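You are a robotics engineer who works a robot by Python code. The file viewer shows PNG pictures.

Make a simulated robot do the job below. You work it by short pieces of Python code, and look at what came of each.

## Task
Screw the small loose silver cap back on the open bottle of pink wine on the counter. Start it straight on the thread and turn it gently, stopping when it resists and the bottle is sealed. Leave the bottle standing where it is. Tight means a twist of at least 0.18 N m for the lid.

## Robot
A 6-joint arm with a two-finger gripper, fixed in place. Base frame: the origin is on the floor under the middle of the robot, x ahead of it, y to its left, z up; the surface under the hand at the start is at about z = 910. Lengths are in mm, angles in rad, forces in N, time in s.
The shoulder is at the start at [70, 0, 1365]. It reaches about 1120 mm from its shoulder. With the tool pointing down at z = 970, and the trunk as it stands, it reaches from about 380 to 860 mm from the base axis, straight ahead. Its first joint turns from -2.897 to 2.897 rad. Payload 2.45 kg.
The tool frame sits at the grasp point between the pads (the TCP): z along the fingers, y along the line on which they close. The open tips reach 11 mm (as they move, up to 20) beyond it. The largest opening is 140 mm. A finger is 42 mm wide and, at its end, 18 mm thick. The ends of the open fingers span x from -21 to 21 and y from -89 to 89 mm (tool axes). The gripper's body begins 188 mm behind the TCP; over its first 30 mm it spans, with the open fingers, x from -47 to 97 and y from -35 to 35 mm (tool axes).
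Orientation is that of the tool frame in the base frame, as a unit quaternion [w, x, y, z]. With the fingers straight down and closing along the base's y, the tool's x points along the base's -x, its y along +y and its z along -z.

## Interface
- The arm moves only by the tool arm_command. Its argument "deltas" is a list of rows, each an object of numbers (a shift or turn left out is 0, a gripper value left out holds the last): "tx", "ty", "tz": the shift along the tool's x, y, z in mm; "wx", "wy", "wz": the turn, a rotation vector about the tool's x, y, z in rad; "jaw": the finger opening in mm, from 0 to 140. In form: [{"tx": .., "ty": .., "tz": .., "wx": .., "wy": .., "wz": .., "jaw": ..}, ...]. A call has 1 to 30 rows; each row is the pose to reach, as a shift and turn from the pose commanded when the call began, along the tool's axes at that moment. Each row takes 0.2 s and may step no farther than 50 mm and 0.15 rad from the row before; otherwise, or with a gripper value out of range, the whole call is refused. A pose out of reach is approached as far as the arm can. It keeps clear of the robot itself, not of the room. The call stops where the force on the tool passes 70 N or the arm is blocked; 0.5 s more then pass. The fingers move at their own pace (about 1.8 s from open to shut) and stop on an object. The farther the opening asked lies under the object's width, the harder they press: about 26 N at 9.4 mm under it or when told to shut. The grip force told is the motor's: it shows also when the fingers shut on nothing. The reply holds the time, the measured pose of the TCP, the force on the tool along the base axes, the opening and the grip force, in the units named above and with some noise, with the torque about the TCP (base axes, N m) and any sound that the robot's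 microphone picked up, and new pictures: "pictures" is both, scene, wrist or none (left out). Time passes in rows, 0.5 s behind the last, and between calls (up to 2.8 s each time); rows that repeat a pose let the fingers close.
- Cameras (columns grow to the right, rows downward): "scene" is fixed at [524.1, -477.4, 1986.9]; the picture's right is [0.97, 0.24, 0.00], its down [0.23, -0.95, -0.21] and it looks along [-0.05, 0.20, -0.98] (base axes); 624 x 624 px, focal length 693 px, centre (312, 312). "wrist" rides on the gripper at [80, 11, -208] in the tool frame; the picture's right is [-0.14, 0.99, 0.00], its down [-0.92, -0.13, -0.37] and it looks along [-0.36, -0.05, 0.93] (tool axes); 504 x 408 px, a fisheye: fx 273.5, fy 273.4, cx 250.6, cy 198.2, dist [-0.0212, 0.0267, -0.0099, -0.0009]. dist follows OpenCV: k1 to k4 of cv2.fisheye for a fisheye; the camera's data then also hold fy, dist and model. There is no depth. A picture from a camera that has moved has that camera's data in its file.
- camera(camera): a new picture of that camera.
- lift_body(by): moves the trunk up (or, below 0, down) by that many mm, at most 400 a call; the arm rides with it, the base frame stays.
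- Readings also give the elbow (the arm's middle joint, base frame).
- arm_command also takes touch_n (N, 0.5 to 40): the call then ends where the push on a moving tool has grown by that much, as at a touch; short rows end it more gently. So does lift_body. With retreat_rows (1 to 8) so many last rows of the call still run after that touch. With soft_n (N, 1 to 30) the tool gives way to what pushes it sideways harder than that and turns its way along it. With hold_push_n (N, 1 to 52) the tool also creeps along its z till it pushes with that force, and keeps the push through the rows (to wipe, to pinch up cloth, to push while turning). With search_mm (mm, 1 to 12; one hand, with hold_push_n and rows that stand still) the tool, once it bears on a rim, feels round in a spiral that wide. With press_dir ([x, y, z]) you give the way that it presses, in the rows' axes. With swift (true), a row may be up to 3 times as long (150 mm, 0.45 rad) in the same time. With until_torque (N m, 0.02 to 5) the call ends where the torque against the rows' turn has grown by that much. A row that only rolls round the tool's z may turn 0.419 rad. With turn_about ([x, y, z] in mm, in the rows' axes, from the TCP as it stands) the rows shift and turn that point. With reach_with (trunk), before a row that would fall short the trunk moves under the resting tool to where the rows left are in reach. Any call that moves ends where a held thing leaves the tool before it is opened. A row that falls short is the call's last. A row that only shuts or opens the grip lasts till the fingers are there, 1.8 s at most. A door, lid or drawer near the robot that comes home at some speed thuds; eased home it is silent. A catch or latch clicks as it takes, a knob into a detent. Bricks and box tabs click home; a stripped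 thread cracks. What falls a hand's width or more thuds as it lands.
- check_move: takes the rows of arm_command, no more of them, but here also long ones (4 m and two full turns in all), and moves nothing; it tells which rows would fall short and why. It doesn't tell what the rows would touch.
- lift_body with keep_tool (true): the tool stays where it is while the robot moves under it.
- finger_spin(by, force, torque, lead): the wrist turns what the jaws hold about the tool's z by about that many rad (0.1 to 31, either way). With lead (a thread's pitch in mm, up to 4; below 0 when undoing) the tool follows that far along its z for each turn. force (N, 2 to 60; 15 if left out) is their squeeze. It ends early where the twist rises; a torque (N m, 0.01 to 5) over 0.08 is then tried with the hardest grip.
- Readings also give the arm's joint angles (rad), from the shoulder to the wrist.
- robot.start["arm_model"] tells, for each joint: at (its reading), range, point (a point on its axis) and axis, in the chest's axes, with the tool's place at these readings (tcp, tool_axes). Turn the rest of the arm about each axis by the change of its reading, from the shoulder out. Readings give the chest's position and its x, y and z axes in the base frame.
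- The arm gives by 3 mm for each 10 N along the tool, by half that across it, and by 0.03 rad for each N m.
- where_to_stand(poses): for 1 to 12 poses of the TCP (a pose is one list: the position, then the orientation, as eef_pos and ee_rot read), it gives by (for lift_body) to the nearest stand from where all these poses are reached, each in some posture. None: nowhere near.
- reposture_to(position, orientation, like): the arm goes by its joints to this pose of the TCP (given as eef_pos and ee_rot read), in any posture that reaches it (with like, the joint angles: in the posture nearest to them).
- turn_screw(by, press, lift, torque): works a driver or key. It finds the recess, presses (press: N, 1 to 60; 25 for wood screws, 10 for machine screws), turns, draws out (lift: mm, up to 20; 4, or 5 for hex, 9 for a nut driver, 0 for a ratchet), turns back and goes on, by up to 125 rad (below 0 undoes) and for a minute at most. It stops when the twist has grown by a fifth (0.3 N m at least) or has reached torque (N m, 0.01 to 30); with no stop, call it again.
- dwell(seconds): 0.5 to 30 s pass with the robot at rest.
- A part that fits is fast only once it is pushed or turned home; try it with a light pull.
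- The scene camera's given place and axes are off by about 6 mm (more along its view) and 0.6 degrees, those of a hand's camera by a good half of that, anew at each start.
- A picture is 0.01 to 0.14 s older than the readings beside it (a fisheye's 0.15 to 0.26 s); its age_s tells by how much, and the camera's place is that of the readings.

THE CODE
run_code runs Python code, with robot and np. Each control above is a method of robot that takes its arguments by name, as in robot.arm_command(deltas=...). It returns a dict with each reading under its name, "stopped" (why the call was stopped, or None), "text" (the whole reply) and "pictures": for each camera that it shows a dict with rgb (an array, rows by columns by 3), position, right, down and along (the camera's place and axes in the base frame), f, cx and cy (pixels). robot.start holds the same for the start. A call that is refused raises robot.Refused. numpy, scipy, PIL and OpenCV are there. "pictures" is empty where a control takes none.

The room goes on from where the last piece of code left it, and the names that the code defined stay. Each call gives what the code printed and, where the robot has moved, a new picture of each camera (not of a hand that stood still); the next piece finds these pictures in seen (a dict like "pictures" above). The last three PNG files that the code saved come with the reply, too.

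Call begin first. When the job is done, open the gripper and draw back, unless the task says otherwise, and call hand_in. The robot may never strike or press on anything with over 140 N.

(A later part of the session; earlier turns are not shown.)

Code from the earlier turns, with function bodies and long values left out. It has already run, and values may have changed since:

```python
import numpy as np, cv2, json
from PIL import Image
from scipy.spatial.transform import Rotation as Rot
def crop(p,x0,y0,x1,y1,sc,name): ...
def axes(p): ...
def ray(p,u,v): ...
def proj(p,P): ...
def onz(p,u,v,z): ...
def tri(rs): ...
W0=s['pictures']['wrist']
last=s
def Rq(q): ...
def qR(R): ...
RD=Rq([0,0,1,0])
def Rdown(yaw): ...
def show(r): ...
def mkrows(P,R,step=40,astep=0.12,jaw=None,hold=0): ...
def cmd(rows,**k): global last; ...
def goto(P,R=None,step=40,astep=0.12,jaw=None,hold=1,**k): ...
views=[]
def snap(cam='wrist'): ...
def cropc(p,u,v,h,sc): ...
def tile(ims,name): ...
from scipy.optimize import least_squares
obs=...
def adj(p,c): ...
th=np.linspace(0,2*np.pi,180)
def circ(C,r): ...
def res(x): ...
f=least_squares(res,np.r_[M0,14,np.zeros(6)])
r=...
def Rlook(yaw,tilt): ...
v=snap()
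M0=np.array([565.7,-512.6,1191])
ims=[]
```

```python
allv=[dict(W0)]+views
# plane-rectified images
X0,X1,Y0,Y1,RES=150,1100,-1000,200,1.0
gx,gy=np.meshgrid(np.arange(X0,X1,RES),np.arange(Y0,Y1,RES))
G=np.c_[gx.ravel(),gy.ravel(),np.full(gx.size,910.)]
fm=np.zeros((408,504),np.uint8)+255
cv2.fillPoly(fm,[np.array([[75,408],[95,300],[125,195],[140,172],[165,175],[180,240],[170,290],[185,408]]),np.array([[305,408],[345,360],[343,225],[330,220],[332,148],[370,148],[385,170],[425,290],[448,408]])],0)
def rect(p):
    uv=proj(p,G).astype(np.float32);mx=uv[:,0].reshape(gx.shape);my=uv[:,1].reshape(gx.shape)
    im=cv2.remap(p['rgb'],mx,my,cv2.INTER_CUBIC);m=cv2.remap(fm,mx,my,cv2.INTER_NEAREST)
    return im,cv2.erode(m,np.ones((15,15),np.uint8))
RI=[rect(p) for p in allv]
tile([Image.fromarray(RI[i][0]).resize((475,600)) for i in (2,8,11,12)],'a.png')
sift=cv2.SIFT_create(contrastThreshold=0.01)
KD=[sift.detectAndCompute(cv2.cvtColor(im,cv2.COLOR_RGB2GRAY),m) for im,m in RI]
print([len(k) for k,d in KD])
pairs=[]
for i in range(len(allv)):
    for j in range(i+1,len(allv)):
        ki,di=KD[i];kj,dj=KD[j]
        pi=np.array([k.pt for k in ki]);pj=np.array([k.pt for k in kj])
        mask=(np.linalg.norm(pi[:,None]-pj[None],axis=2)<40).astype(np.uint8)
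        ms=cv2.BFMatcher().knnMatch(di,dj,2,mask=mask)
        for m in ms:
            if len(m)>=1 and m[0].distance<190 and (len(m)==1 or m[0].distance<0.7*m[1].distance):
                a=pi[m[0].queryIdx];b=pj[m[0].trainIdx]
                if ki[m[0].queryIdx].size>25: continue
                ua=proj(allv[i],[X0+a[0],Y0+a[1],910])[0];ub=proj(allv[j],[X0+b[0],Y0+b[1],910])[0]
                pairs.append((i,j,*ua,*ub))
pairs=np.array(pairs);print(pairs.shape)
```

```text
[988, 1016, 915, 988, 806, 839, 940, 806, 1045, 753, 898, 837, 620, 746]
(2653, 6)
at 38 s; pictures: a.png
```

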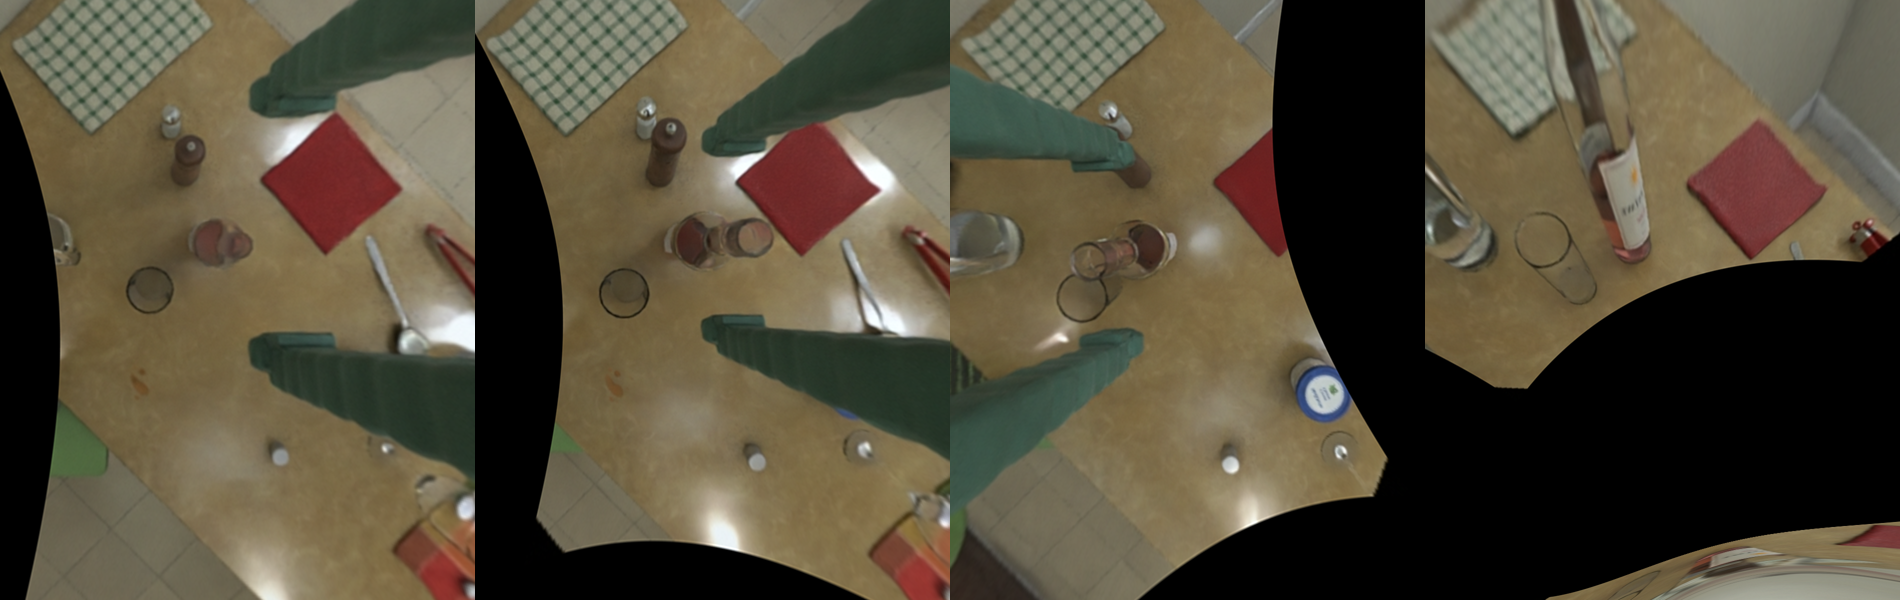

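```python
def camray(u,v):
    p=allv[0];x=(u-p['cx'])/p['f']; y=(v-p['cy'])/p['fy']; td=np.hypot(x,y); t=td.copy(); k=p['dist']
    for i in range(30): t=td/(1+k[0]*t**2+k[1]*t**4+k[2]*t**6+k[3]*t**8)
    return np.c_[x/td*np.sin(t),y/td*np.sin(t),np.cos(t)]
I=pairs[:,0].astype(int);J=pairs[:,1].astype(int)
ca=camray(pairs[:,2],pairs[:,3]);cb=camray(pairs[:,4],pairs[:,5])
AX=np.array([axes(p) for p in allv]);PO=np.array([p['position'] for p in allv])
def wr(c,I,cr):
    Rm=Rot.from_rotvec(c[3:6]).as_matrix()
    return PO[I]+AX[I]@c[:3],np.einsum('nij,nj->ni',AX[I]@Rm,cr)
def pl(c):
    oa,da=wr(c,I,ca);ob,db=wr(c,J,cb)
    ta=(c[6]-oa[:,2])/da[:,2];tb=(c[6]-ob[:,2])/db[:,2]
    A=oa+da*ta[:,None];B=ob+db*tb[:,None]
    return A,B,(ta/abs(da[:,2])+tb/abs(db[:,2]))/2/273
A,B,sc=pl(np.r_[np.zeros(6),910])
# bare counter only (drop cloths and things)
col=RI[2][0][np.clip((A[:,1]-Y0).astype(int),0,1199),np.clip((A[:,0]-X0).astype(int),0,949)].astype(int)
def epi(c):
    oa,da=wr(c,I,ca);ob,db=wr(c,J,cb);b=ob-oa;b/=np.linalg.norm(b,axis=1)[:,None]
    e=np.einsum('ni,ni->n',b,np.cross(da,db));n=np.sqrt((np.cross(b,da)**2).sum(1)+(np.cross(b,db)**2).sum(1))
    return e/n*273
f1=least_squares(lambda c:np.r_[epi(c)/0.4,c[:3]/4,c[3:]/0.006],np.zeros(6),loss='cauchy',x_scale=[1,1,1,.003,.003,.003]);print('epi',f1.x*[1,1,1,1e3,1e3,1e3],np.median(abs(epi(f1.x))),np.median(abs(epi(np.zeros(6)))));print(np.sqrt(np.diag(np.linalg.inv(f1.jac.T@f1.jac)))*[1,1,1,1e3,1e3,1e3])
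def rp(c):
    A,B,sc=pl(c);return np.r_[((A-B)[:,:2]/sc[:,None]).ravel()/0.5,c[:3]/4,c[3:6]/0.006]
f2=least_squares(rp,np.r_[f1.x,910],loss='cauchy',x_scale=[1,1,1,.003,.003,.003,1]);print('plane',f2.x*[1,1,1,1e3,1e3,1e3,1],np.median(abs(f2.fun)))
def mouthres(x,c):
    o=[]
    for i,((u,v),l,r_,b) in obs.items():
        uv=proj(adj(views[i],c),circ(x[:3],x[3]))
        f=lambda a,c:c-36+a/6-0.5
        o+=[(uv[:,0].min()-f(l,u)),(uv[:,0].max()-f(r_,u)),(uv[:,1].max()-f(b,v))]
    return np.array(o)
for c in (f1.x,f2.x[:6]):
    g=least_squares(lambda x:mouthres(x,c),np.r_[M0,14]);print(g.x,g.fun)
    print('side',tri([ray(adj(views[11],c),258-36+296/8-.5,209-36+388/8-.5),ray(adj(views[12],c),253-36+(888-576)/8-.5,224-36+422/8-.5),(g.x[:3],np.array([0,0,1.]))]))
```

```text
epi [-0.617 -0.628 12.558  3.376  5.927 -9.086] 0.6268699963207379 0.9696779294182111
[0.206 0.803 1.988 0.399 0.423 1.013]
plane [ -0.629   2.236   5.587   4.459   5.668  -8.27  908.454] 2.044744999731028
[ 565.566 -513.09  1198.241   13.698] [-0.202 -0.062  0.009 -1.478 -1.076  0.877 -1.643 -1.685  0.71  -0.962 -1.136 -0.495 -1.531 -1.803  0.27  -1.492 -1.361 -1.535]
side (array([ 566.4  , -513.337, 1203.49 ]), [np.float64(0.2325809534170203), np.float64(0.9063197352561745), np.float64(0.8696604721248732)])
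[ 565.58  -513.083 1205.512   13.713] [-0.085  0.058 -0.032 -1.364 -0.966  0.912 -1.543 -1.59   0.753 -0.89  -1.069 -0.473 -1.419 -1.691  0.249 -1.423 -1.292 -1.562]
side (array([ 566.21 , -513.255, 1206.812]), [np.float64(0.07734085404787885), np.float64(0.7234624920897735), np.float64(0.6532957693179238)])
at 38 s; pictures: none, as the robot has not moved
```

```python
A,B,sc=pl(f2.x); E=(A-B)[:,:2]/sc[:,None]
im=RI[2][0].copy()
for a,e in zip(A,E):
    n=np.linalg.norm(e);c=(0,255,0) if n<1 else (255,255,0) if n<2.5 else (255,0,0)
    cv2.circle(im,(int(a[0]-X0),int(a[1]-Y0)),2,c,-1)
Image.fromarray(im).save('a.png')
n=len(allv);T=np.zeros((n,n))
for i in range(n):
    for j in range(i+1,n):
        m=(I==i)&(J==j)
        if m.sum()>4:T[i,j]=np.median(np.linalg.norm(E[m],axis=1));T[j,i]=m.sum()
print(np.round(T,1))
```

```text
[[  0.    0.8   0.4   0.9   0.    3.    1.8   0.    0.5   3.7   5.    3.    0.    0. ]
 [ 74.    0.    1.1   0.5   3.8   1.4   1.7   6.3   0.6   6.3   6.2   7.6   0.    2.4]
 [ 48.   90.    0.    1.3   4.8   1.    4.4   3.2   0.9   3.4   7.5   1.9   0.    0. ]
 [ 53.   86.  110.    0.    3.2   6.8   8.    1.3   0.8   1.7   6.9   2.9   0.    0. ]
 [  0.   10.   14.   21.    0.    1.8   2.7   3.4  11.3   8.8   5.5   2.8   0.    0. ]
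 [ 28.   36.   44.   50.   17.    0.    7.4   3.5   0.7   1.4   7.6   4.1   0.    0. ]
 [ 10.   30.   46.   54.   17.  101.    0.    1.9   1.3   6.1   8.4   6.9   0.    5.6]
 [  0.    5.    8.   10.   30.   11.   19.    0.    0.7   4.6  10.    4.    0.    0. ]
 [ 46.   78.   80.  106.    9.   36.   39.    5.    0.    7.    3.7   8.2   0.    0. ]
 [ 30.   47.   49.   55.    6.   26.   39.    8.   53.    0.    0.7   4.9   7.5  11.9]
 [ 38.   38.   44.   58.    7.   38.   33.   11.   51.   28.    0.    6.4   2.    2.1]
 [ 36.   53.   73.   76.    7.   36.   41.    8.   79.   40.   30.    0.    0.    0. ]
 [  0.    0.    0.    0.    0.    0.    0.    0.    0.    6.    6.    0.    0.    1.1]
 [  0.    6.    0.    0.    0.    0.    5.    0.    0.    6.    6.    0.   28.    0. ]]
at 38 s; pictures: a.png
```

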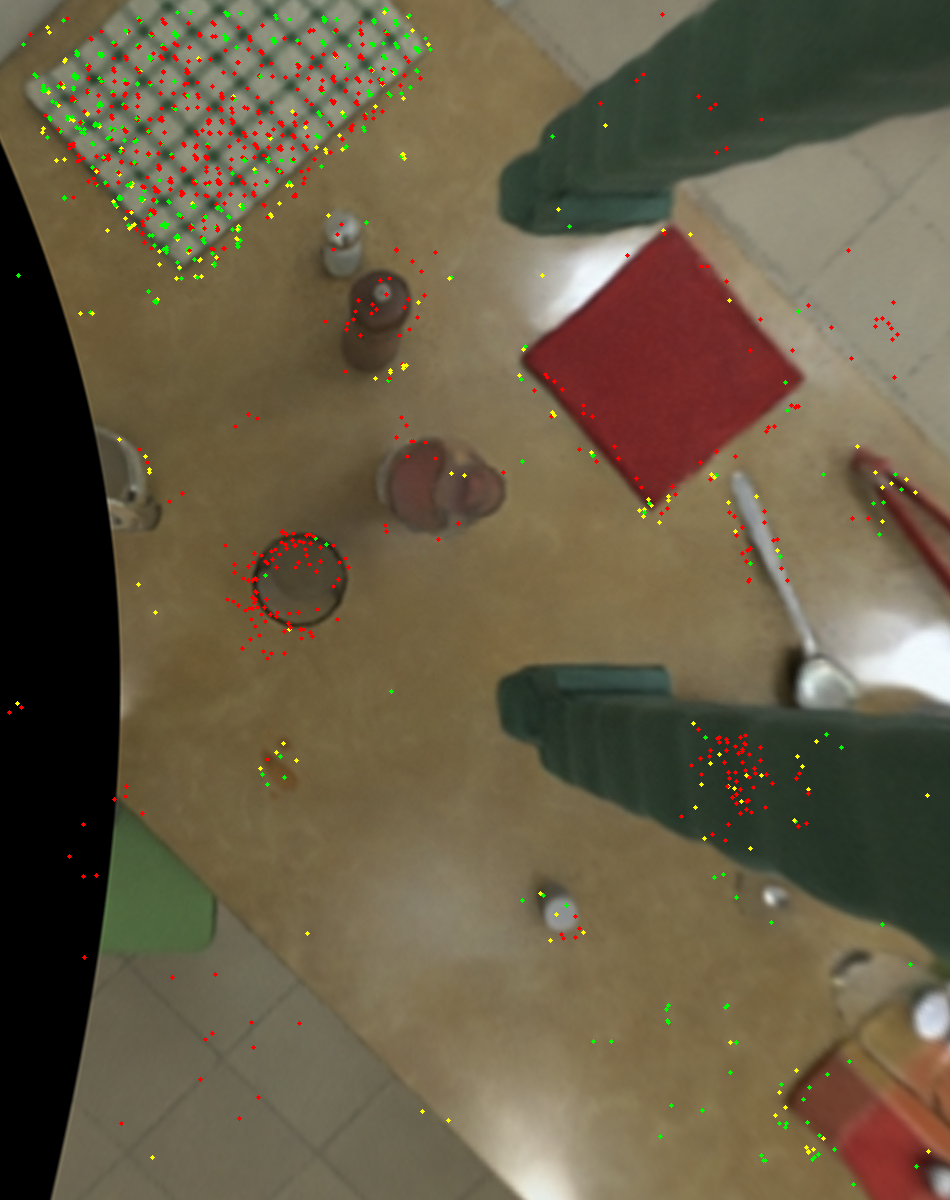

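```python
def prep(p,c,z):
    q=adj(p,c);GG=G.copy();GG[:,2]=z
    uv=proj(q,GG).astype(np.float32);mx=uv[:,0].reshape(gx.shape);my=uv[:,1].reshape(gx.shape)
    im=cv2.remap(p['rgb'],mx,my,cv2.INTER_CUBIC).astype(np.float32);m=cv2.remap(fm,mx,my,cv2.INTER_NEAREST)>0
    b=cv2.GaussianBlur(im,(0,0),2)+1
    ok=m&(b[...,0]/b[...,1]>1.1)&(b[...,0]/b[...,1]<1.55)&(b[...,1]/b[...,2]>1.15)&(b[...,0]>70)
    g=np.log(im.mean(2)+5);hp=cv2.GaussianBlur(g,(0,0),1.5)-cv2.GaussianBlur(g,(0,0),7)
    ok&=abs(hp)<0.09
    return hp,cv2.erode(ok.astype(np.uint8),np.ones((13,13),np.uint8)),q
def match_all(vs,c,z,H=28,Sr=10):
    PR=[prep(p,c,z) for p in vs];out=[]
    for y in range(H+Sr,gx.shape[0]-H-Sr,36):
        for x in range(H+Sr,gx.shape[1]-H-Sr,36):
            good=[i for i in range(len(vs)) if PR[i][1][y-H:y+H+1,x-H:x+H+1].all()]
            for a in good:
                for b in good:
                    if b<=a: continue
                    r=cv2.matchTemplate(PR[b][0][y-H-Sr:y+H+Sr+1,x-H-Sr:x+H+Sr+1],PR[a][0][y-H:y+H+1,x-H:x+H+1],cv2.TM_CCOEFF_NORMED)
                    iy,ix=np.unravel_index(r.argmax(),r.shape)
                    if r.max()<0.6 or min(ix,iy)==0 or max(ix,iy)==2*Sr: continue
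                    dx=ix-Sr+0.5*(r[iy,ix-1]-r[iy,ix+1])/(r[iy,ix-1]-2*r[iy,ix]+r[iy,ix+1]);dy=iy-Sr+0.5*(r[iy-1,ix]-r[iy+1,ix])/(r[iy-1,ix]-2*r[iy,ix]+r[iy+1,ix])
                    out.append((a,b,*proj(PR[a][2],[X0+x,Y0+y,z])[0],*proj(PR[b][2],[X0+x+dx,Y0+y+dy,z])[0]))
    return np.array(out)
def calib(c0):
    global pairs,I,J,ca,cb,AX,PO,allv
    allv=[dict(W0)]+views
    pairs=match_all(allv,c0[:6],c0[6]);print(pairs.shape)
    I=pairs[:,0].astype(int);J=pairs[:,1].astype(int)
    ca=camray(pairs[:,2],pairs[:,3]);cb=camray(pairs[:,4],pairs[:,5])
    AX=np.array([axes(p) for p in allv]);PO=np.array([p['position'] for p in allv])
    f2=least_squares(rp,c0,loss='cauchy',x_scale=[1,1,1,.003,.003,.003,1]);print('plane',f2.x*[1,1,1,1e3,1e3,1e3,1],'med px',np.median(abs(f2.fun))*.5)
    print(np.sqrt(np.diag(np.linalg.inv(f2.jac.T@f2.jac)))*[1,1,1,1e3,1e3,1e3,1])
    return f2.x
CAL=calib(f2.x)
A,B,sc=pl(CAL); E=(A-B)[:,:2]/sc[:,None]
n=len(allv);T=np.zeros((n,n))
for i in range(n):
    for j in range(i+1,n):
        m=(I==i)&(J==j)
        if m.sum()>2:T[i,j]=np.median(np.linalg.norm(E[m],axis=1));T[j,i]=m.sum()
print(np.round(T,1))
c=CAL[:6]
g=least_squares(lambda x:mouthres(x,c),np.r_[M0,14]);print(g.x,g.fun)
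print('side',tri([ray(adj(views[11],c),258-36+296/8-.5,209-36+388/8-.5),ray(adj(views[12],c),253-36+(888-576)/8-.5,224-36+422/8-.5),(g.x[:3],np.array([0,0,1.]))]))
```

```text
(2903, 6)
plane [ -1.127   1.71    6.092   0.921   4.963  -0.319 909.155] med px 0.40897061262520895
[0.145 0.152 0.186 0.253 0.255 0.298 0.165]
[[ 0.   1.4  0.9  1.2  0.9  1.1  1.2  0.8  1.   0.9  1.   0.6  0.5  0.7]
 [86.   0.   1.3  0.3  0.9  1.   0.5  1.   0.5  0.8  0.5  1.2  1.4  0.4]
 [48.  91.   0.   1.2  0.7  0.5  1.4  0.9  1.   0.7  1.1  0.9  1.1  0.8]
 [32.  69.  73.   0.   0.7  0.9  0.5  0.3  0.3  0.6  0.3  0.9  1.3  0.3]
 [29.  54.  53.  50.   0.   0.4  0.6  0.6  0.6  0.4  0.6  0.9  0.9  0.4]
 [42.  60.  50.  34.  24.   0.   1.   0.8  0.8  0.3  0.6  1.   1.   0.5]
 [32.  38.  30.  21.  16.  53.   0.   0.3  0.5  0.6  0.5  1.   1.1  0.2]
 [30.  34.  37.  38.  58.  19.  17.   0.   0.3  0.4  0.9  0.4  0.7  0.2]
 [34.  58.  63.  66.  44.  30.  14.  35.   0.   0.4  0.4  0.7  0.6  0.1]
 [43.  53.  28.  19.  29.  26.  15.  17.  17.   0.   0.4  0.5  0.7  0.3]
 [48.  49.  44.  25.  13.  43.  28.   6.  25.  18.   0.   1.   1.1  0.1]
 [56.  53.  29.  23.  32.  27.  13.  22.  23.  46.  17.   0.   0.6  0.4]
 [37.  24.  14.  12.   4.  15.  14.   5.   9.  37.  19.  25.   0.   0.6]
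 [26.  22.  12.  13.   8.  18.  16.   7.  11.  33.  14.  23.  36.   0. ]]
[ 565.631 -513.108 1205.761   13.658] [ 0.972  1.109 -0.061 -0.289  0.094  0.93  -0.431 -0.499  0.79   0.231  0.042 -0.46  -0.298 -0.567  0.256 -0.356 -0.213 -1.567]
side (array([ 565.545, -513.102, 1207.25 ]), [np.float64(0.4869961318373814), np.float64(0.4071272915961378), np.float64(0.0869463659093109)])
at 38 s; pictures: none, as the robot has not moved
```

```python
MOUTH=np.array([565.6,-513.1,1207.0])
goto([610,-340,1220],Rlook(-1.8,1.0))
goto([705,-102,1150],Rdown(-1.8))
C0=np.array([706,-100,935.])
ims=[]
goto([706,-100,1000],Rdown(-1.8),step=30)
for yaw in (-1.8,-0.3,1.2):
    goto([706,-100,985],Rdown(yaw),hold=5); v=snap(); u=proj(adj(v,CAL),C0)[0]; print(len(views)-1,u); ims.append(cropc(v,*u,36,6))
tile(ims,'a.png')
```

```text
t 39.1 pos [607.8, -339.9, 1220.6] rot [0.301, 0.687, 0.546, -0.374] F [0.4, -0.2, -0.1] T [-0.01, -0.03, -0.03] gap 139.7 gf 0.1 stop None
t 41.5 pos [707.9, -101.5, 1149.4] rot [-0.002, 0.784, 0.62, 0.0] F [-1.0, 0.4, 0.6] T [-0.02, 0.0, 0.0] gap 139.7 gf 0.0 stop None
t 43.2 pos [705.9, -100.8, 999.8] rot [-0.002, 0.784, 0.62, 0.0] F [-0.5, 0.2, -0.3] T [0.03, -0.04, 0.0] gap 139.7 gf 0.1 stop None
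t 44.5 pos [704.0, -101.2, 985.5] rot [0.002, 0.784, 0.62, -0.001] F [0.8, 0.8, 1.0] T [0.01, 0.01, -0.05] gap 139.7 gf 0.0 stop None
13 [251.095 175.355]
t 48.2 pos [707.1, -98.0, 985.8] rot [0.002, 0.148, 0.989, -0.001] F [-0.4, -0.3, -0.4] T [-0.01, 0.02, 0.0] gap 139.7 gf 0.2 stop None
14 [248.696 176.657]
t 51.9 pos [706.3, -100.3, 985.5] rot [0.001, -0.567, 0.824, 0.001] F [-0.8, -0.1, -0.3] T [0.02, 0.01, 0.0] gap 139.7 gf 0.0 stop None
15 [250.601 177.741]
at 52 s; pictures: scene, wrist, a.png
```

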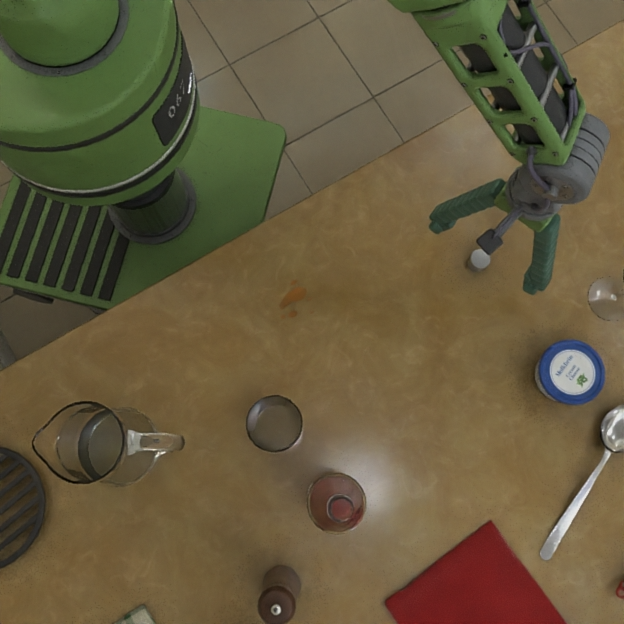

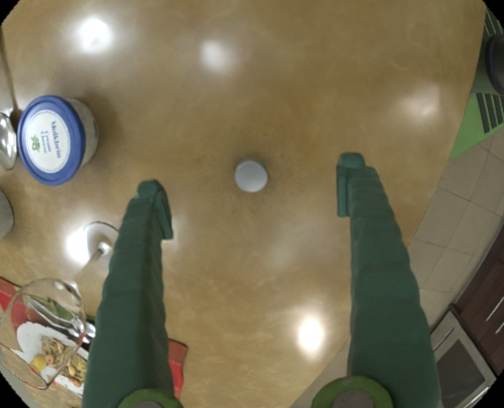

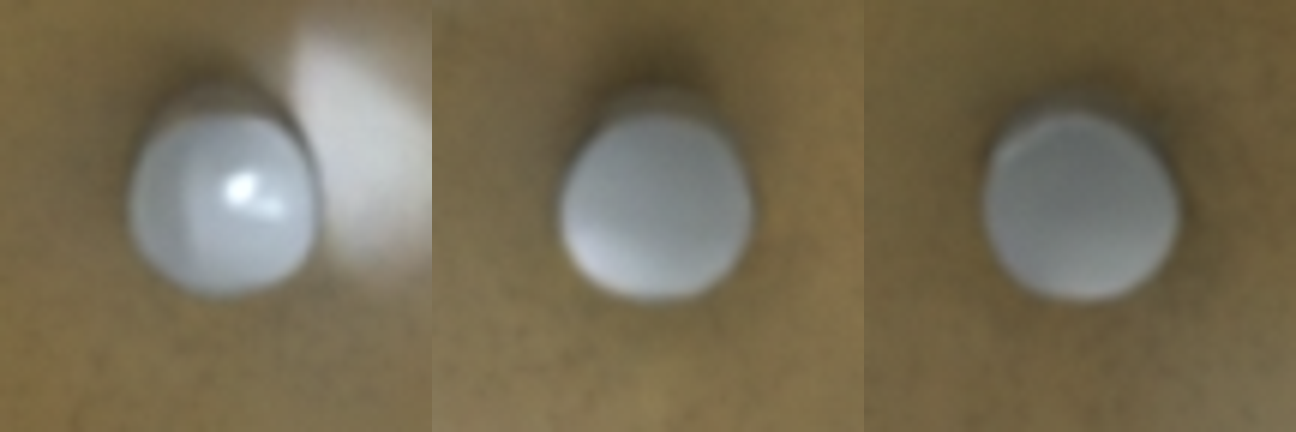

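```python
cobs={13:((251,175),129,319,297,113),14:((249,177),129,321,301,113),15:((251,178),121,316,301,110)}
def capres(x):
    o=[]
    for i,((u,v),l,r_,b,t) in cobs.items():
        uv=proj(adj(views[i],CAL),circ(x[:3],x[3]))
        f=lambda a,c:c-36+a/6-0.5
        o+=[(uv[:,0].min()-f(l,u)),(uv[:,0].max()-f(r_,u)),(uv[:,1].max()-f(b,v)),(uv[:,1].min()-f(t,v))]
    return np.array(o)
g=least_squares(capres,np.r_[C0,15]);print(g.x,g.fun);CAP=g.x
# nominal mount, for low-noise TCP estimates
offs=np.array([Rq(p['eef'][1]).inv().apply(p['position']-np.array(p['eef'][0])) for p in views]);print(offs.mean(0),offs.std(0))
rots=Rot.concatenate([Rq(p['eef'][1]).inv()*Rot.from_matrix(axes(p)) for p in views]);RM=rots.mean();print(RM.as_matrix(),(RM.inv()*rots).as_rotvec().std(0))
goto([706,-100,1050],Rdown(0.0))
R=Rdown(-0.2)*Rot.from_rotvec([0,0.0,0])
print(robot.check_move(deltas=mkrows([690,-100,1000],Rlook(-0.0,0.6)))['text'])
goto([680,-100,990],Rlook(0,0.6),hold=8,jaw=60); v=snap(); u=proj(adj(v,CAL),CAP[:3])[0]; print(len(views)-1,u); cropc(v,*u,48,8).save('a.png')
```

```text
[706.597 -99.485 928.445  15.967] [-0.788 -0.059 -0.017 -0.357 -0.759 -0.358 -0.436 -0.067 -0.565 -0.728 -0.05   0.94 ]
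[  80.415   11.051 -206.835] [1.53  1.09  0.666]
[[-0.137 -0.921 -0.365]
 [ 0.991 -0.127 -0.051]
 [ 0.    -0.368  0.93 ]] [0.001 0.001 0.001]
t 54.5 pos [706.9, -99.3, 1050.5] rot [-0.001, 0.001, 1.0, -0.002] F [-1.3, 0.4, -0.5] T [0.03, 0.03, 0.01] gap 139.7 gf 0.0 stop None
would fall short: row 5, 6 (row 5: the arm can't take that pose from this posture; short by 10.0 mm and 0.105 rad; another posture of the arm reaches the last pose; with reach_with the robot looks for a place from which the rows are in reach)
t 55.7 pos [690.6, -100.8, 1011.4] rot [0.182, 0.001, 0.983, 0.0] F [-0.1, 0.6, -1.3] T [-0.01, 0.02, -0.02] gap 59.4 gf 0.0 stop None
16 [250.505 154.611]
at 56 s; pictures: scene, wrist, a.png
```

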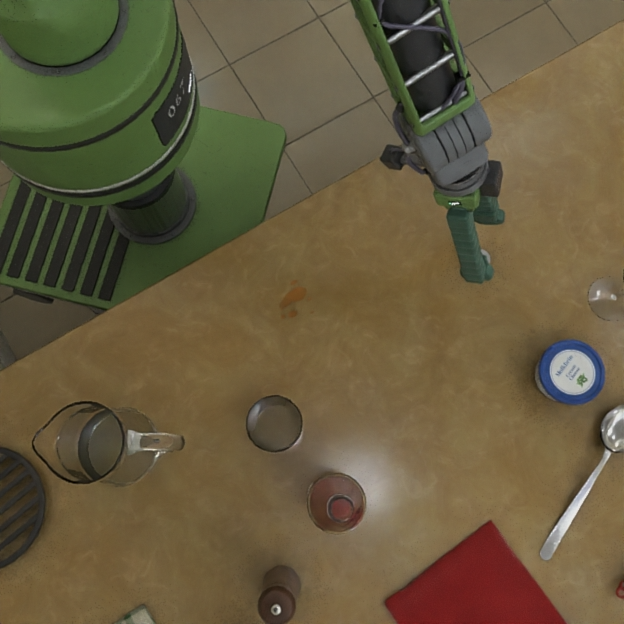

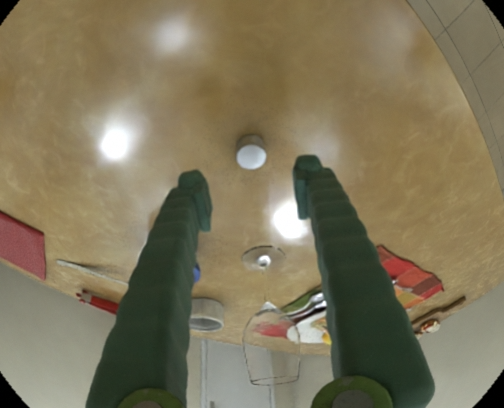

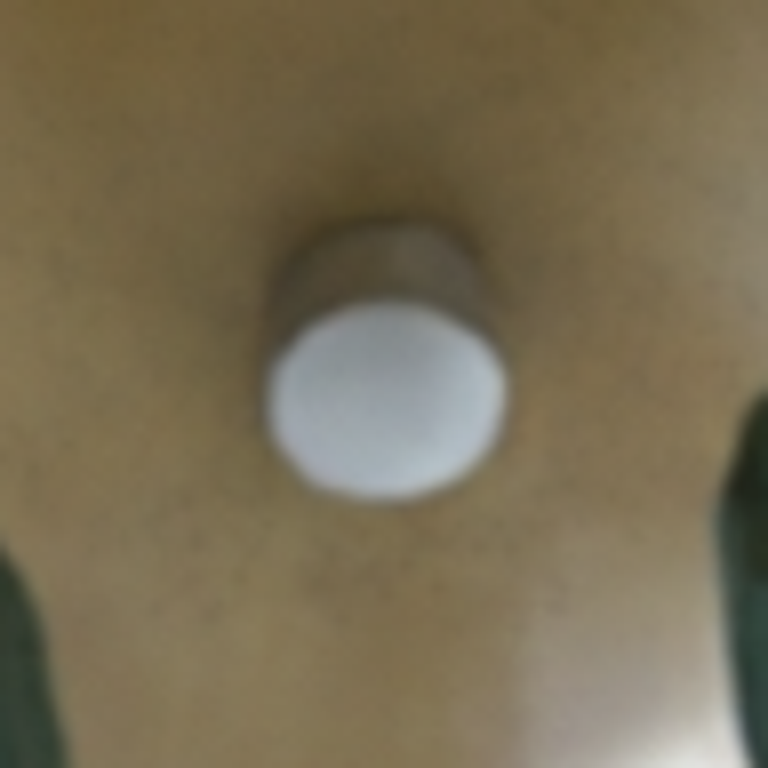

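```python
def capres2(x):
    o=list(capres(x[:4]));q=adj(views[16],CAL)
    u0=int(round(250.505));v0=155
    f=lambda a,c:c-48+a/8-0.5
    uv=proj(q,circ(x[:3],x[3]));ub=proj(q,circ([x[0],x[1],x[4]],x[3]))
    o+=[uv[:,0].min()-f(268,u0),uv[:,0].max()-f(507,u0),uv[:,1].max()-f(500,v0),uv[:,1].min()-f(300,v0),ub[:,1].min()-f(222,v0)]
    return np.array(o)
g=least_squares(capres2,np.r_[CAP,909]);print(g.x,g.fun)
OFF=np.array([80.3,11.0,-207.2])
def tcp_cam(p=None):
    if p is None: p=robot.camera(camera='wrist')['pictures']['wrist']
    R=Rot.from_matrix(axes(p))*RM.inv()
    return np.array(p['position'])-R.apply(OFF),R
print(robot.start['arm_model']['tcp'],robot.start['chest position'],tcp_cam(W0)[0])
goto([706.6,-99.5,990],Rdown(0.5),hold=4,jaw=50)
P,R=tcp_cam();print(P,(R*RD.inv()).as_rotvec());print(last['text'])
```

```text
[706.668 -99.36  930.621  15.861 911.982] [-0.763  0.004  0.483  0.121 -0.628 -0.195  0.222  0.58  -0.568 -0.704  0.744  1.734 -0.248 -0.229 -1.176 -1.017  0.   ]
[445.2, -288.7, 76.5] [39.8, 0.3, 1365.4] [ 482.607 -290.415 1440.148]
t 57.9 pos [705.3, -99.6, 990.7] rot [0.002, -0.245, 0.97, 0.002] F [0.0, -0.4, -0.3] T [-0.01, 0.04, -0.02] gap 49.6 gf 0.0 stop None
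[706.393 -99.323 990.226] [ 0.003 -0.002  0.496]
clock: 57.9
eef_pos: [705.3, -99.6, 990.7]
ee_rot: [0.002, -0.245, 0.97, 0.002]
contact_force: [0.0, -0.4, -0.3]
mean force: [0.08, -0.01, -0.05]
ft_torque: [-0.01, 0.04, -0.02]
finger_gap: 49.6
finger_force: 0.0
joint angles: [0.157, 0.949, 0.0, 1.478, 0.007, 0.714, -0.658]
elbow: [424.7, -55.9, 1575.5]
joints allow a turn about the tool's z of: [3.665, -2.269]
trunk travel left (down, up): [-175.0, 55.0]
chest position: [39.8, 0.3, 1365.4]
chest axes: [[1.0, 0.0, 0.0], [0.0, 1.0, 0.0], [0.0, 0.0, 1.0]]
at 58 s; pictures: scene, wrist
```

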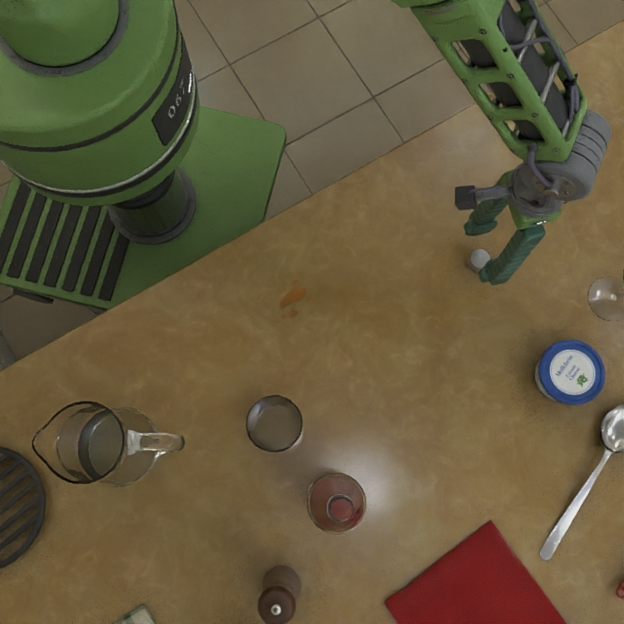

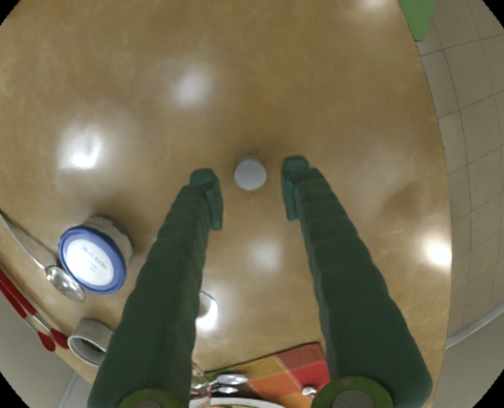

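```python
def est(n=6,quiet=False):
    global last
    Ps=[];Rs=[];Fs=[];Ts=[]
    for i in range(n):
        last=robot.dwell(seconds=0.5);Ps.append(last['eef_pos']);Rs.append(Rq(last['ee_rot']));Fs.append(last.get('mean force',last['contact_force']));Ts.append(last['ft_torque'])
        P,R=tcp_cam();Ps.append(P);Rs.append(R)
    Ps=np.array(Ps);R=Rot.concatenate(Rs).mean();P=Ps.mean(0)
    last=dict(last);last['eef_pos']=list(P);last['ee_rot']=qR(R)
    z=R.apply([0,0,1]);x=R.apply([-1,0,0])
    if not quiet: print('est',P,'sd read',Ps[::2].std(0),'sd cam',Ps[1::2].std(0),'lean',z[:2],'yaw %.3f'%np.arctan2(x[1],x[0]),'F',np.mean(Fs,0),'T',np.mean(Ts,0),'gap',last['finger_gap'],last['finger_force'])
    return P,R
est()
goto([706.6,-99.4,945],Rdown(0.5),step=15,hold=2,jaw=44);est()
v=snap();u=proj(adj(v,CAL),[706.6,-99.4,930])[0];print(u);cropc(v,*u,64,6).save('a.png')
```

```text
est [705.876 -99.419 990.475] sd read [0.   0.05 0.  ] sd cam [0.01  0.034 0.004] lean [0.002 0.004] yaw 0.495 F [-0.022 -0.012  0.028] T [0.    0.002 0.013] gap 49.6 0.1
t 62.2 pos [705.9, -98.3, 945.3] rot [0.0, -0.251, 0.968, -0.002] F [0.7, -0.5, 0.4] T [0.01, -0.01, 0.01] gap 43.5 gf 0.1 stop None
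est [705.763 -98.233 945.135] sd read [0. 0. 0.] sd cam [0.012 0.004 0.004] lean [ 0.001 -0.003] yaw 0.507 F [-0.085 -0.115 -0.112] T [-0.005 -0.015 -0.002] gap 43.5 0.0
[248.787 189.245]
at 65 s; pictures: scene, wrist, a.png
```

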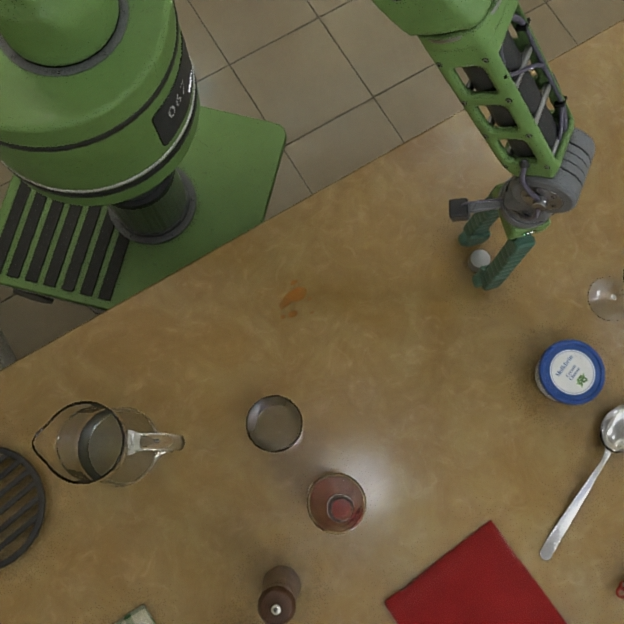

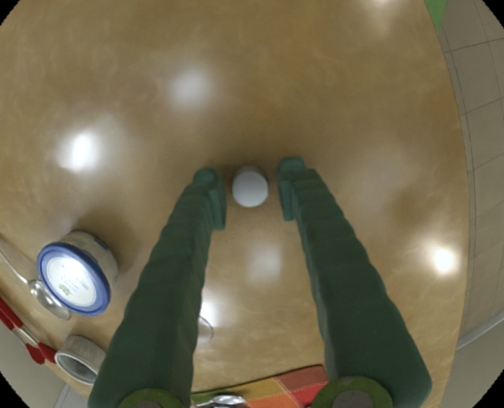

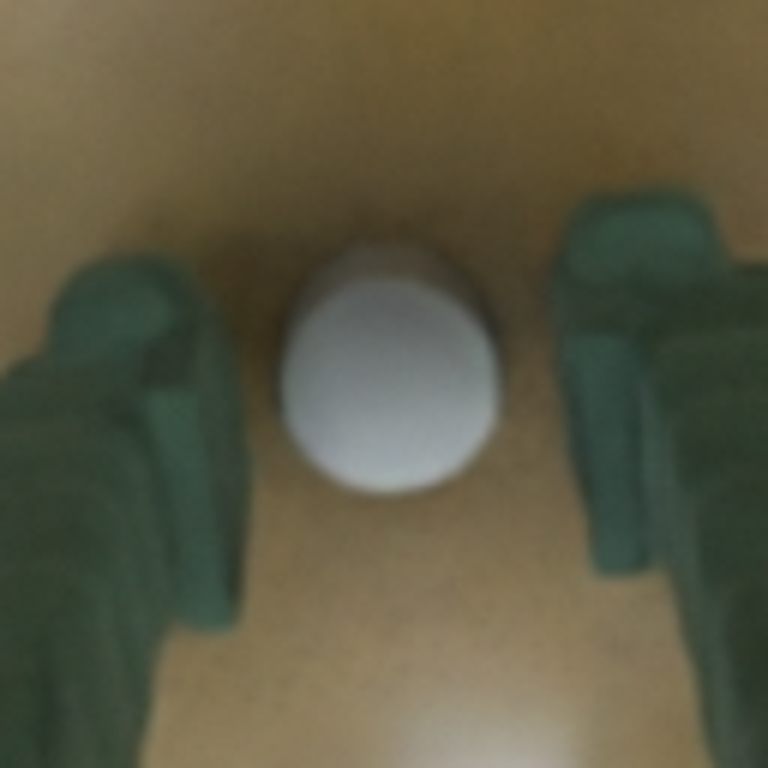

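```python
def capuv(p,u0=250,v0=189):
    im=p['rgb'].astype(float)[v0-30:v0+30,u0-26:u0+26]
    big=cv2.resize(im,None,fx=8,fy=8,interpolation=cv2.INTER_CUBIC)
    m=((big[...,2]>72)&(big[...,2]>0.85*big[...,0])&(big[...,1]<1.2*big[...,0])).astype(np.uint8)
    n,l,st,ce=cv2.connectedComponentsWithStats(m);k=1+st[1:,4].argmax()
    return (ce[k]+.5)/8-.5+[u0-26,v0-30],np.sqrt(st[k,4]/np.pi)/8
def rel(tx=0,ty=0,tz=0,wx=0,wy=0,wz=0,n=1,hold=2,jaw=None,quiet=False,**k):
    global last
    rows=[]
    for i in list(range(1,n+1))+[n]*hold:
        a=i/n;d=dict(tx=tx*a,ty=ty*a,tz=tz*a,wx=wx*a,wy=wy*a,wz=wz*a)
        d={kk:float(vv) for kk,vv in d.items()}
        if jaw is not None:d['jaw']=jaw
        rows.append(d)
    last=robot.arm_command(deltas=rows,**k)
    if not quiet: show(last)
    return last
R0=Rdown(0.5);P0=np.array([706,-99,945.]);cum=np.zeros(3)
for d in [(0,0,0),(2,0,0),(-2,0,0),(-2,0,0),(2,0,0),(0,2,0),(0,-2,0),(0,0,-10),(0,0,10),(0.5,0,0),(0.5,0,0),(-.5,0,0),(-.5,0,0),(0,0,0)]:
    rel(*d,quiet=True);cum+=d;p=robot.camera(camera='wrist')['pictures']['wrist'];P,R=tcp_cam(p)
    print(cum,'read-cmd',R0.inv().apply(np.array(last['eef_pos'])-P0)-cum,(R0.inv()*Rq(last['ee_rot'])).as_rotvec(),'cam-cmd',R0.inv().apply(P-P0)-cum,(R0.inv()*R).as_rotvec(),'img',*capuv(p))
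```

```text
[0. 0. 0.] read-cmd [-0.152  0.487 -0.3  ] [ 0.004  0.001 -0.007] cam-cmd [-0.175  1.084  0.027] [ 0.002  0.001 -0.006] img [249.504 189.167] 18.181851874266865
[2. 0. 0.] read-cmd [-0.252 -0.071  0.   ] [ 0.004  0.001 -0.007] cam-cmd [-1.798 -1.296 -0.447] [ 0.004  0.002 -0.005] img [250.946 191.113] 18.367192758914747
[0. 0. 0.] read-cmd [-0.487 -0.152  1.1  ] [ 0.004  0.001 -0.007] cam-cmd [-0.424  0.257  0.592] [ 0.004  0.002 -0.006] img [250.04  189.481] 18.118826818280358
[-2.  0.  0.] read-cmd [-1.911  0.484  0.7  ] [ 0.004  0.001 -0.007] cam-cmd [-0.112 -1.003  0.661] [ 0.004  0.003 -0.005] img [250.271 187.19 ] 18.222291864674474
[0. 0. 0.] read-cmd [-1.628  0.478 -0.8  ] [ 0.004  0.001 -0.007] cam-cmd [-0.465  0.996  0.076] [ 0.003  0.001 -0.006] img [250.203 188.654] 18.039873710176703
[0. 2. 0.] read-cmd [-1.183  1.    -0.6  ] [ 0.004  0.001 -0.007] cam-cmd [-0.425 -0.822  1.042] [ 0.004  0.002 -0.006] img [248.886 189.929] 17.84709435865118
[0. 0. 0.] read-cmd [-0.91   0.414  0.5  ] [ 0.004  0.001 -0.007] cam-cmd [-0.869  1.326 -0.744] [ 0.003 -0.    -0.004] img [250.622 189.739] 18.148037369390416
[  0.   0. -10.] read-cmd [-0.758 -0.072 -0.9  ] [ 0.004  0.001 -0.007] cam-cmd [0.054 0.576 0.448] [ 0.003  0.002 -0.005] img [251.116 186.666] 17.481486169553698
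[0. 0. 0.] read-cmd [ 0.655 -0.782 -1.5  ] [ 0.004  0.001 -0.007] cam-cmd [ 0.567 -0.031 -0.033] [ 0.003  0.003 -0.006] img [250.862 189.636] 18.087231936295904
[0.5 0.  0. ] read-cmd [ 0.067 -0.83  -1.6  ] [ 0.004  0.001 -0.007] cam-cmd [-0.031 -0.081 -0.138] [ 0.003  0.002 -0.006] img [250.821 189.991] 18.279519398208002
[1. 0. 0.] read-cmd [-0.433 -0.83  -1.6  ] [ 0.004  0.001 -0.007] cam-cmd [-0.521 -0.079 -0.133] [ 0.003  0.003 -0.006] img [250.798 190.03 ] 18.289175882457027
[0.5 0.  0. ] read-cmd [ 0.067 -0.83  -1.5  ] [ 0.004  0.001 -0.007] cam-cmd [-0.021 -0.079 -0.133] [ 0.003  0.003 -0.006] img [250.782 190.183] 18.11717975202476
[0. 0. 0.] read-cmd [-0.926  0.861 -0.9  ] [ 0.004  0.001 -0.007] cam-cmd [-0.032  0.359  0.516] [ 0.004  0.001 -0.005] img [250.1   189.453] 18.04731607318917
[0. 0. 0.] read-cmd [-1.014  0.813 -1.   ] [ 0.004  0.001 -0.007] cam-cmd [-0.028  0.344  0.517] [ 0.004  0.001 -0.005] img [250.351 189.551] 18.00275387930298
at 76 s; pictures: scene, wrist
```

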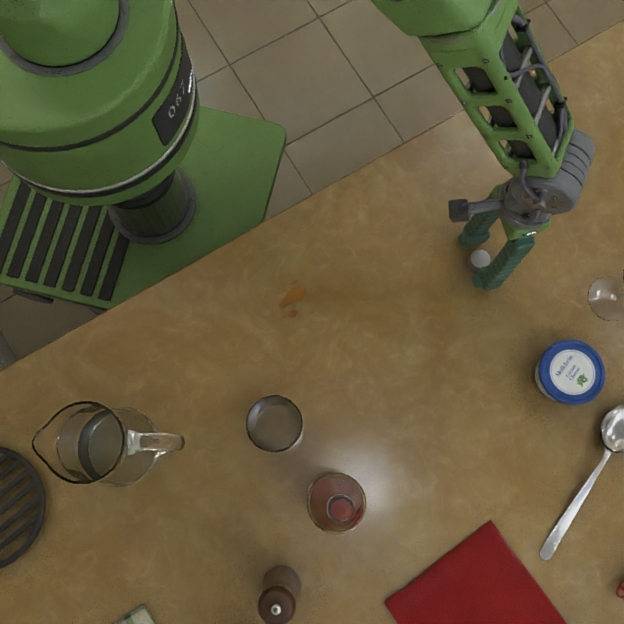

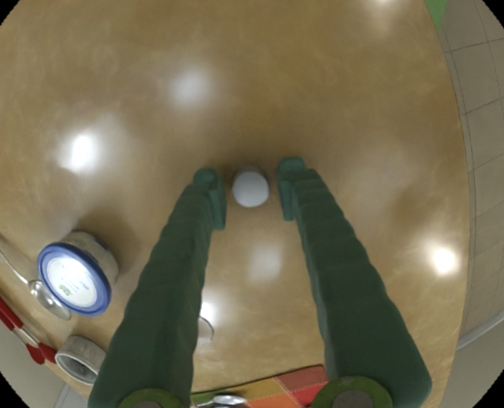

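```python
# level exactly (orientation reading is noise-free)
w=(Rq(last['ee_rot']).inv()*Rdown(0.5)).as_rotvec()
rel(-0.3,-0.8,0,w[0],w[1],0)
rel(tz=22,n=15,hold=0,touch_n=2);print(last['text'])
r=robot.dwell(seconds=0.5);print(r['text']);print(tcp_cam()[0])
v=snap();cropc(v,250,190,64,6).save('a.png')
```

```text
t 76.3 pos [707.5, -98.8, 945.0] rot [0.0, -0.251, 0.968, 0.003] F [0.7, -0.6, 0.1] T [0.0, 0.01, -0.03] gap 43.5 gf 0.2 stop None
t 79.2 pos [707.8, -99.0, 930.5] rot [0.0, -0.251, 0.968, 0.003] F [-0.6, -1.1, 0.2] T [0.0, -0.02, 0.04] gap 43.5 gf 0.2 stop stopped in row 12: the force on the tool changed by as much as was asked; the commanded pose now lies on the row's line, as far along as the tool got
clock: 79.2
eef_pos: [707.8, -99.0, 930.5]
ee_rot: [0.0, -0.251, 0.968, 0.003]
contact_force: [-0.6, -1.1, 0.2]
ft_torque: [0.0, -0.02, 0.04]
finger_gap: 43.5
finger_force: 0.2
joint angles: [0.157, 1.061, 0.0, 1.436, 0.007, 0.648, -0.668]
elbow: [451.3, -61.1, 1532.5]
joints allow a turn about the tool's z of: [3.665, -2.269]
trunk travel left (down, up): [-175.0, 55.0]
chest position: [39.7, 0.3, 1365.4]
chest axes: [[1.0, 0.0, 0.0001], [0.0, 1.0, 0.0], [-0.0001, 0.0, 1.0]]
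stopped in row 12: the force on the tool changed by as much as was asked; the commanded pose now lies on the row's line, as far along as the tool got
clock: 79.7
eef_pos: [707.8, -99.1, 930.5]
ee_rot: [0.0, -0.251, 0.968, 0.003]
contact_force: [0.1, 0.3, 0.8]
mean force: [-0.13, 0.32, 0.52]
ft_torque: [0.01, 0.0, 0.02]
finger_gap: 43.5
finger_force: 0.0
joint angles: [0.157, 1.061, 0.0, 1.435, 0.007, 0.648, -0.668]
elbow: [451.3, -61.1, 1532.5]
trunk travel left (down, up): [-175.0, 55.0]
chest position: [39.8, 0.3, 1365.4]
chest axes: [[1.0, 0.0, 0.0], [0.0, 1.0, 0.0], [0.0, 0.0, 1.0]]
[706.348 -99.138 929.757]
at 80 s; pictures: scene, wrist, a.png
```

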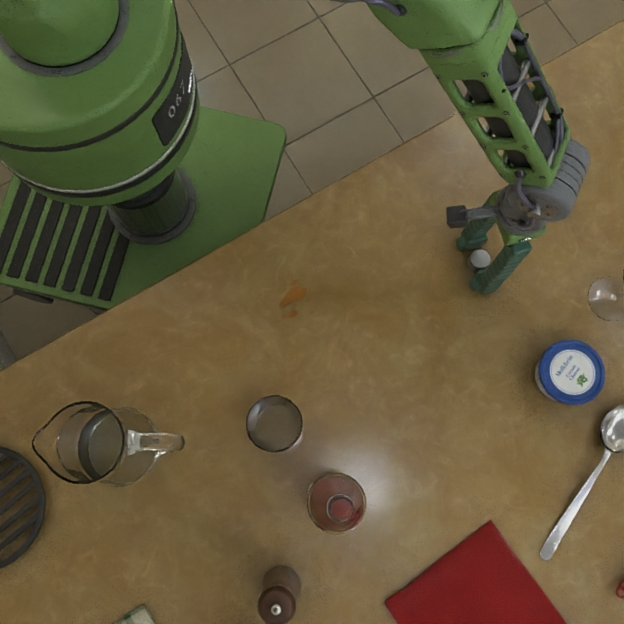

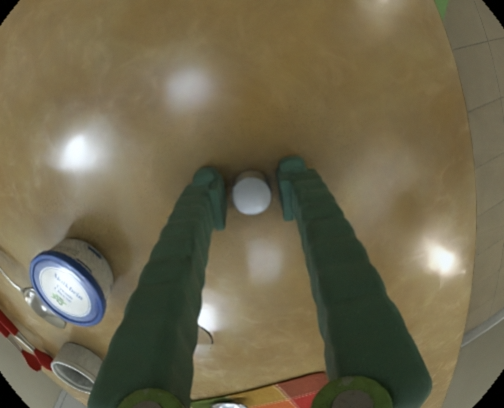

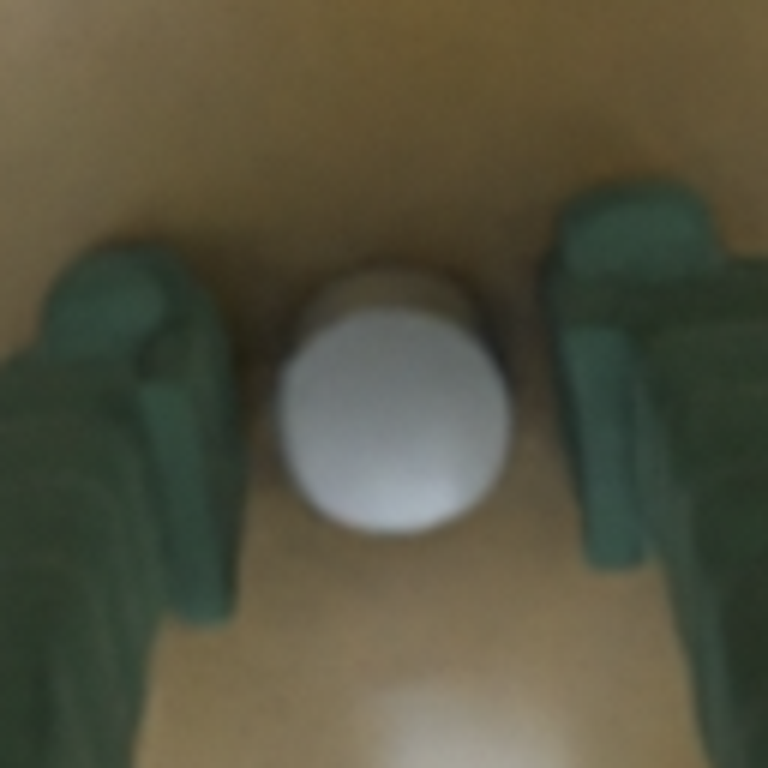

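```python
rel(tz=-2.3)
cmd([{'jaw':38},{'jaw':34},{'jaw':30},{'jaw':26},{'jaw':20},{'jaw':20},{'jaw':20},{'jaw':20}]);print(last['text'])
v=snap();print(capuv(v,251,196));a=cropc(v,250,190,48,6)
rel(tz=-30,n=5);print(last['text'])
v=snap();print(capuv(v,251,196));b=cropc(v,250,190,48,6);tile([a,b],'a.png')
```

```text
t 80.4 pos [707.1, -98.8, 931.4] rot [0.0, -0.251, 0.968, 0.003] F [0.2, -0.4, 0.3] T [-0.04, 0.0, -0.04] gap 43.5 gf 0.0 stop None
t 82.6 pos [707.0, -98.8, 931.4] rot [0.0, -0.251, 0.968, 0.003] F [-1.1, -0.2, -0.1] T [-0.01, 0.0, 0.0] gap 33.4 gf 25.0 stop None
clock: 82.6
eef_pos: [707.0, -98.8, 931.4]
ee_rot: [0.0, -0.251, 0.968, 0.003]
contact_force: [-1.1, -0.2, -0.1]
mean force: [0.02, 0.0, 0.04]
ft_torque: [-0.01, 0.0, 0.0]
finger_gap: 33.4
finger_force: 25.0
joint angles: [0.157, 1.058, 0.0, 1.436, 0.007, 0.649, -0.668]
elbow: [448.9, -58.8, 1536.8]
joints allow a turn about the tool's z of: [3.665, -2.269]
trunk travel left (down, up): [-175.0, 55.0]
chest position: [39.8, 0.3, 1365.4]
chest axes: [[1.0, 0.0, 0.0], [0.0, 1.0, 0.0], [0.0, 0.0, 1.0]]
(array([251.332, 195.267]), np.float64(18.86505624485028))
t 84.3 pos [707.4, -98.1, 961.8] rot [0.0, -0.251, 0.968, 0.003] F [0.0, 0.2, 0.0] T [0.01, 0.01, -0.03] gap 33.4 gf 25.6 stop None
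clock: 84.3
eef_pos: [707.4, -98.1, 961.8]
ee_rot: [0.0, -0.251, 0.968, 0.003]
contact_force: [0.0, 0.2, 0.0]
mean force: [0.04, 0.41, 0.08]
ft_torque: [0.01, 0.01, -0.03]
finger_gap: 33.4
finger_force: 25.6
joint angles: [0.155, 1.004, 0.0, 1.456, 0.007, 0.686, -0.667]
elbow: [436.0, -60.4, 1555.5]
joints allow a turn about the tool's z of: [3.665, -2.269]
trunk travel left (down, up): [-175.0, 55.0]
chest position: [39.6, 0.4, 1365.4]
chest axes: [[1.0, 0.0, 0.0002], [0.0, 1.0, -0.0001], [-0.0002, 0.0001, 1.0]]
(array([251.332, 195.137]), np.float64(18.92888108757623))
at 84 s; pictures: scene, wrist, a.png
```

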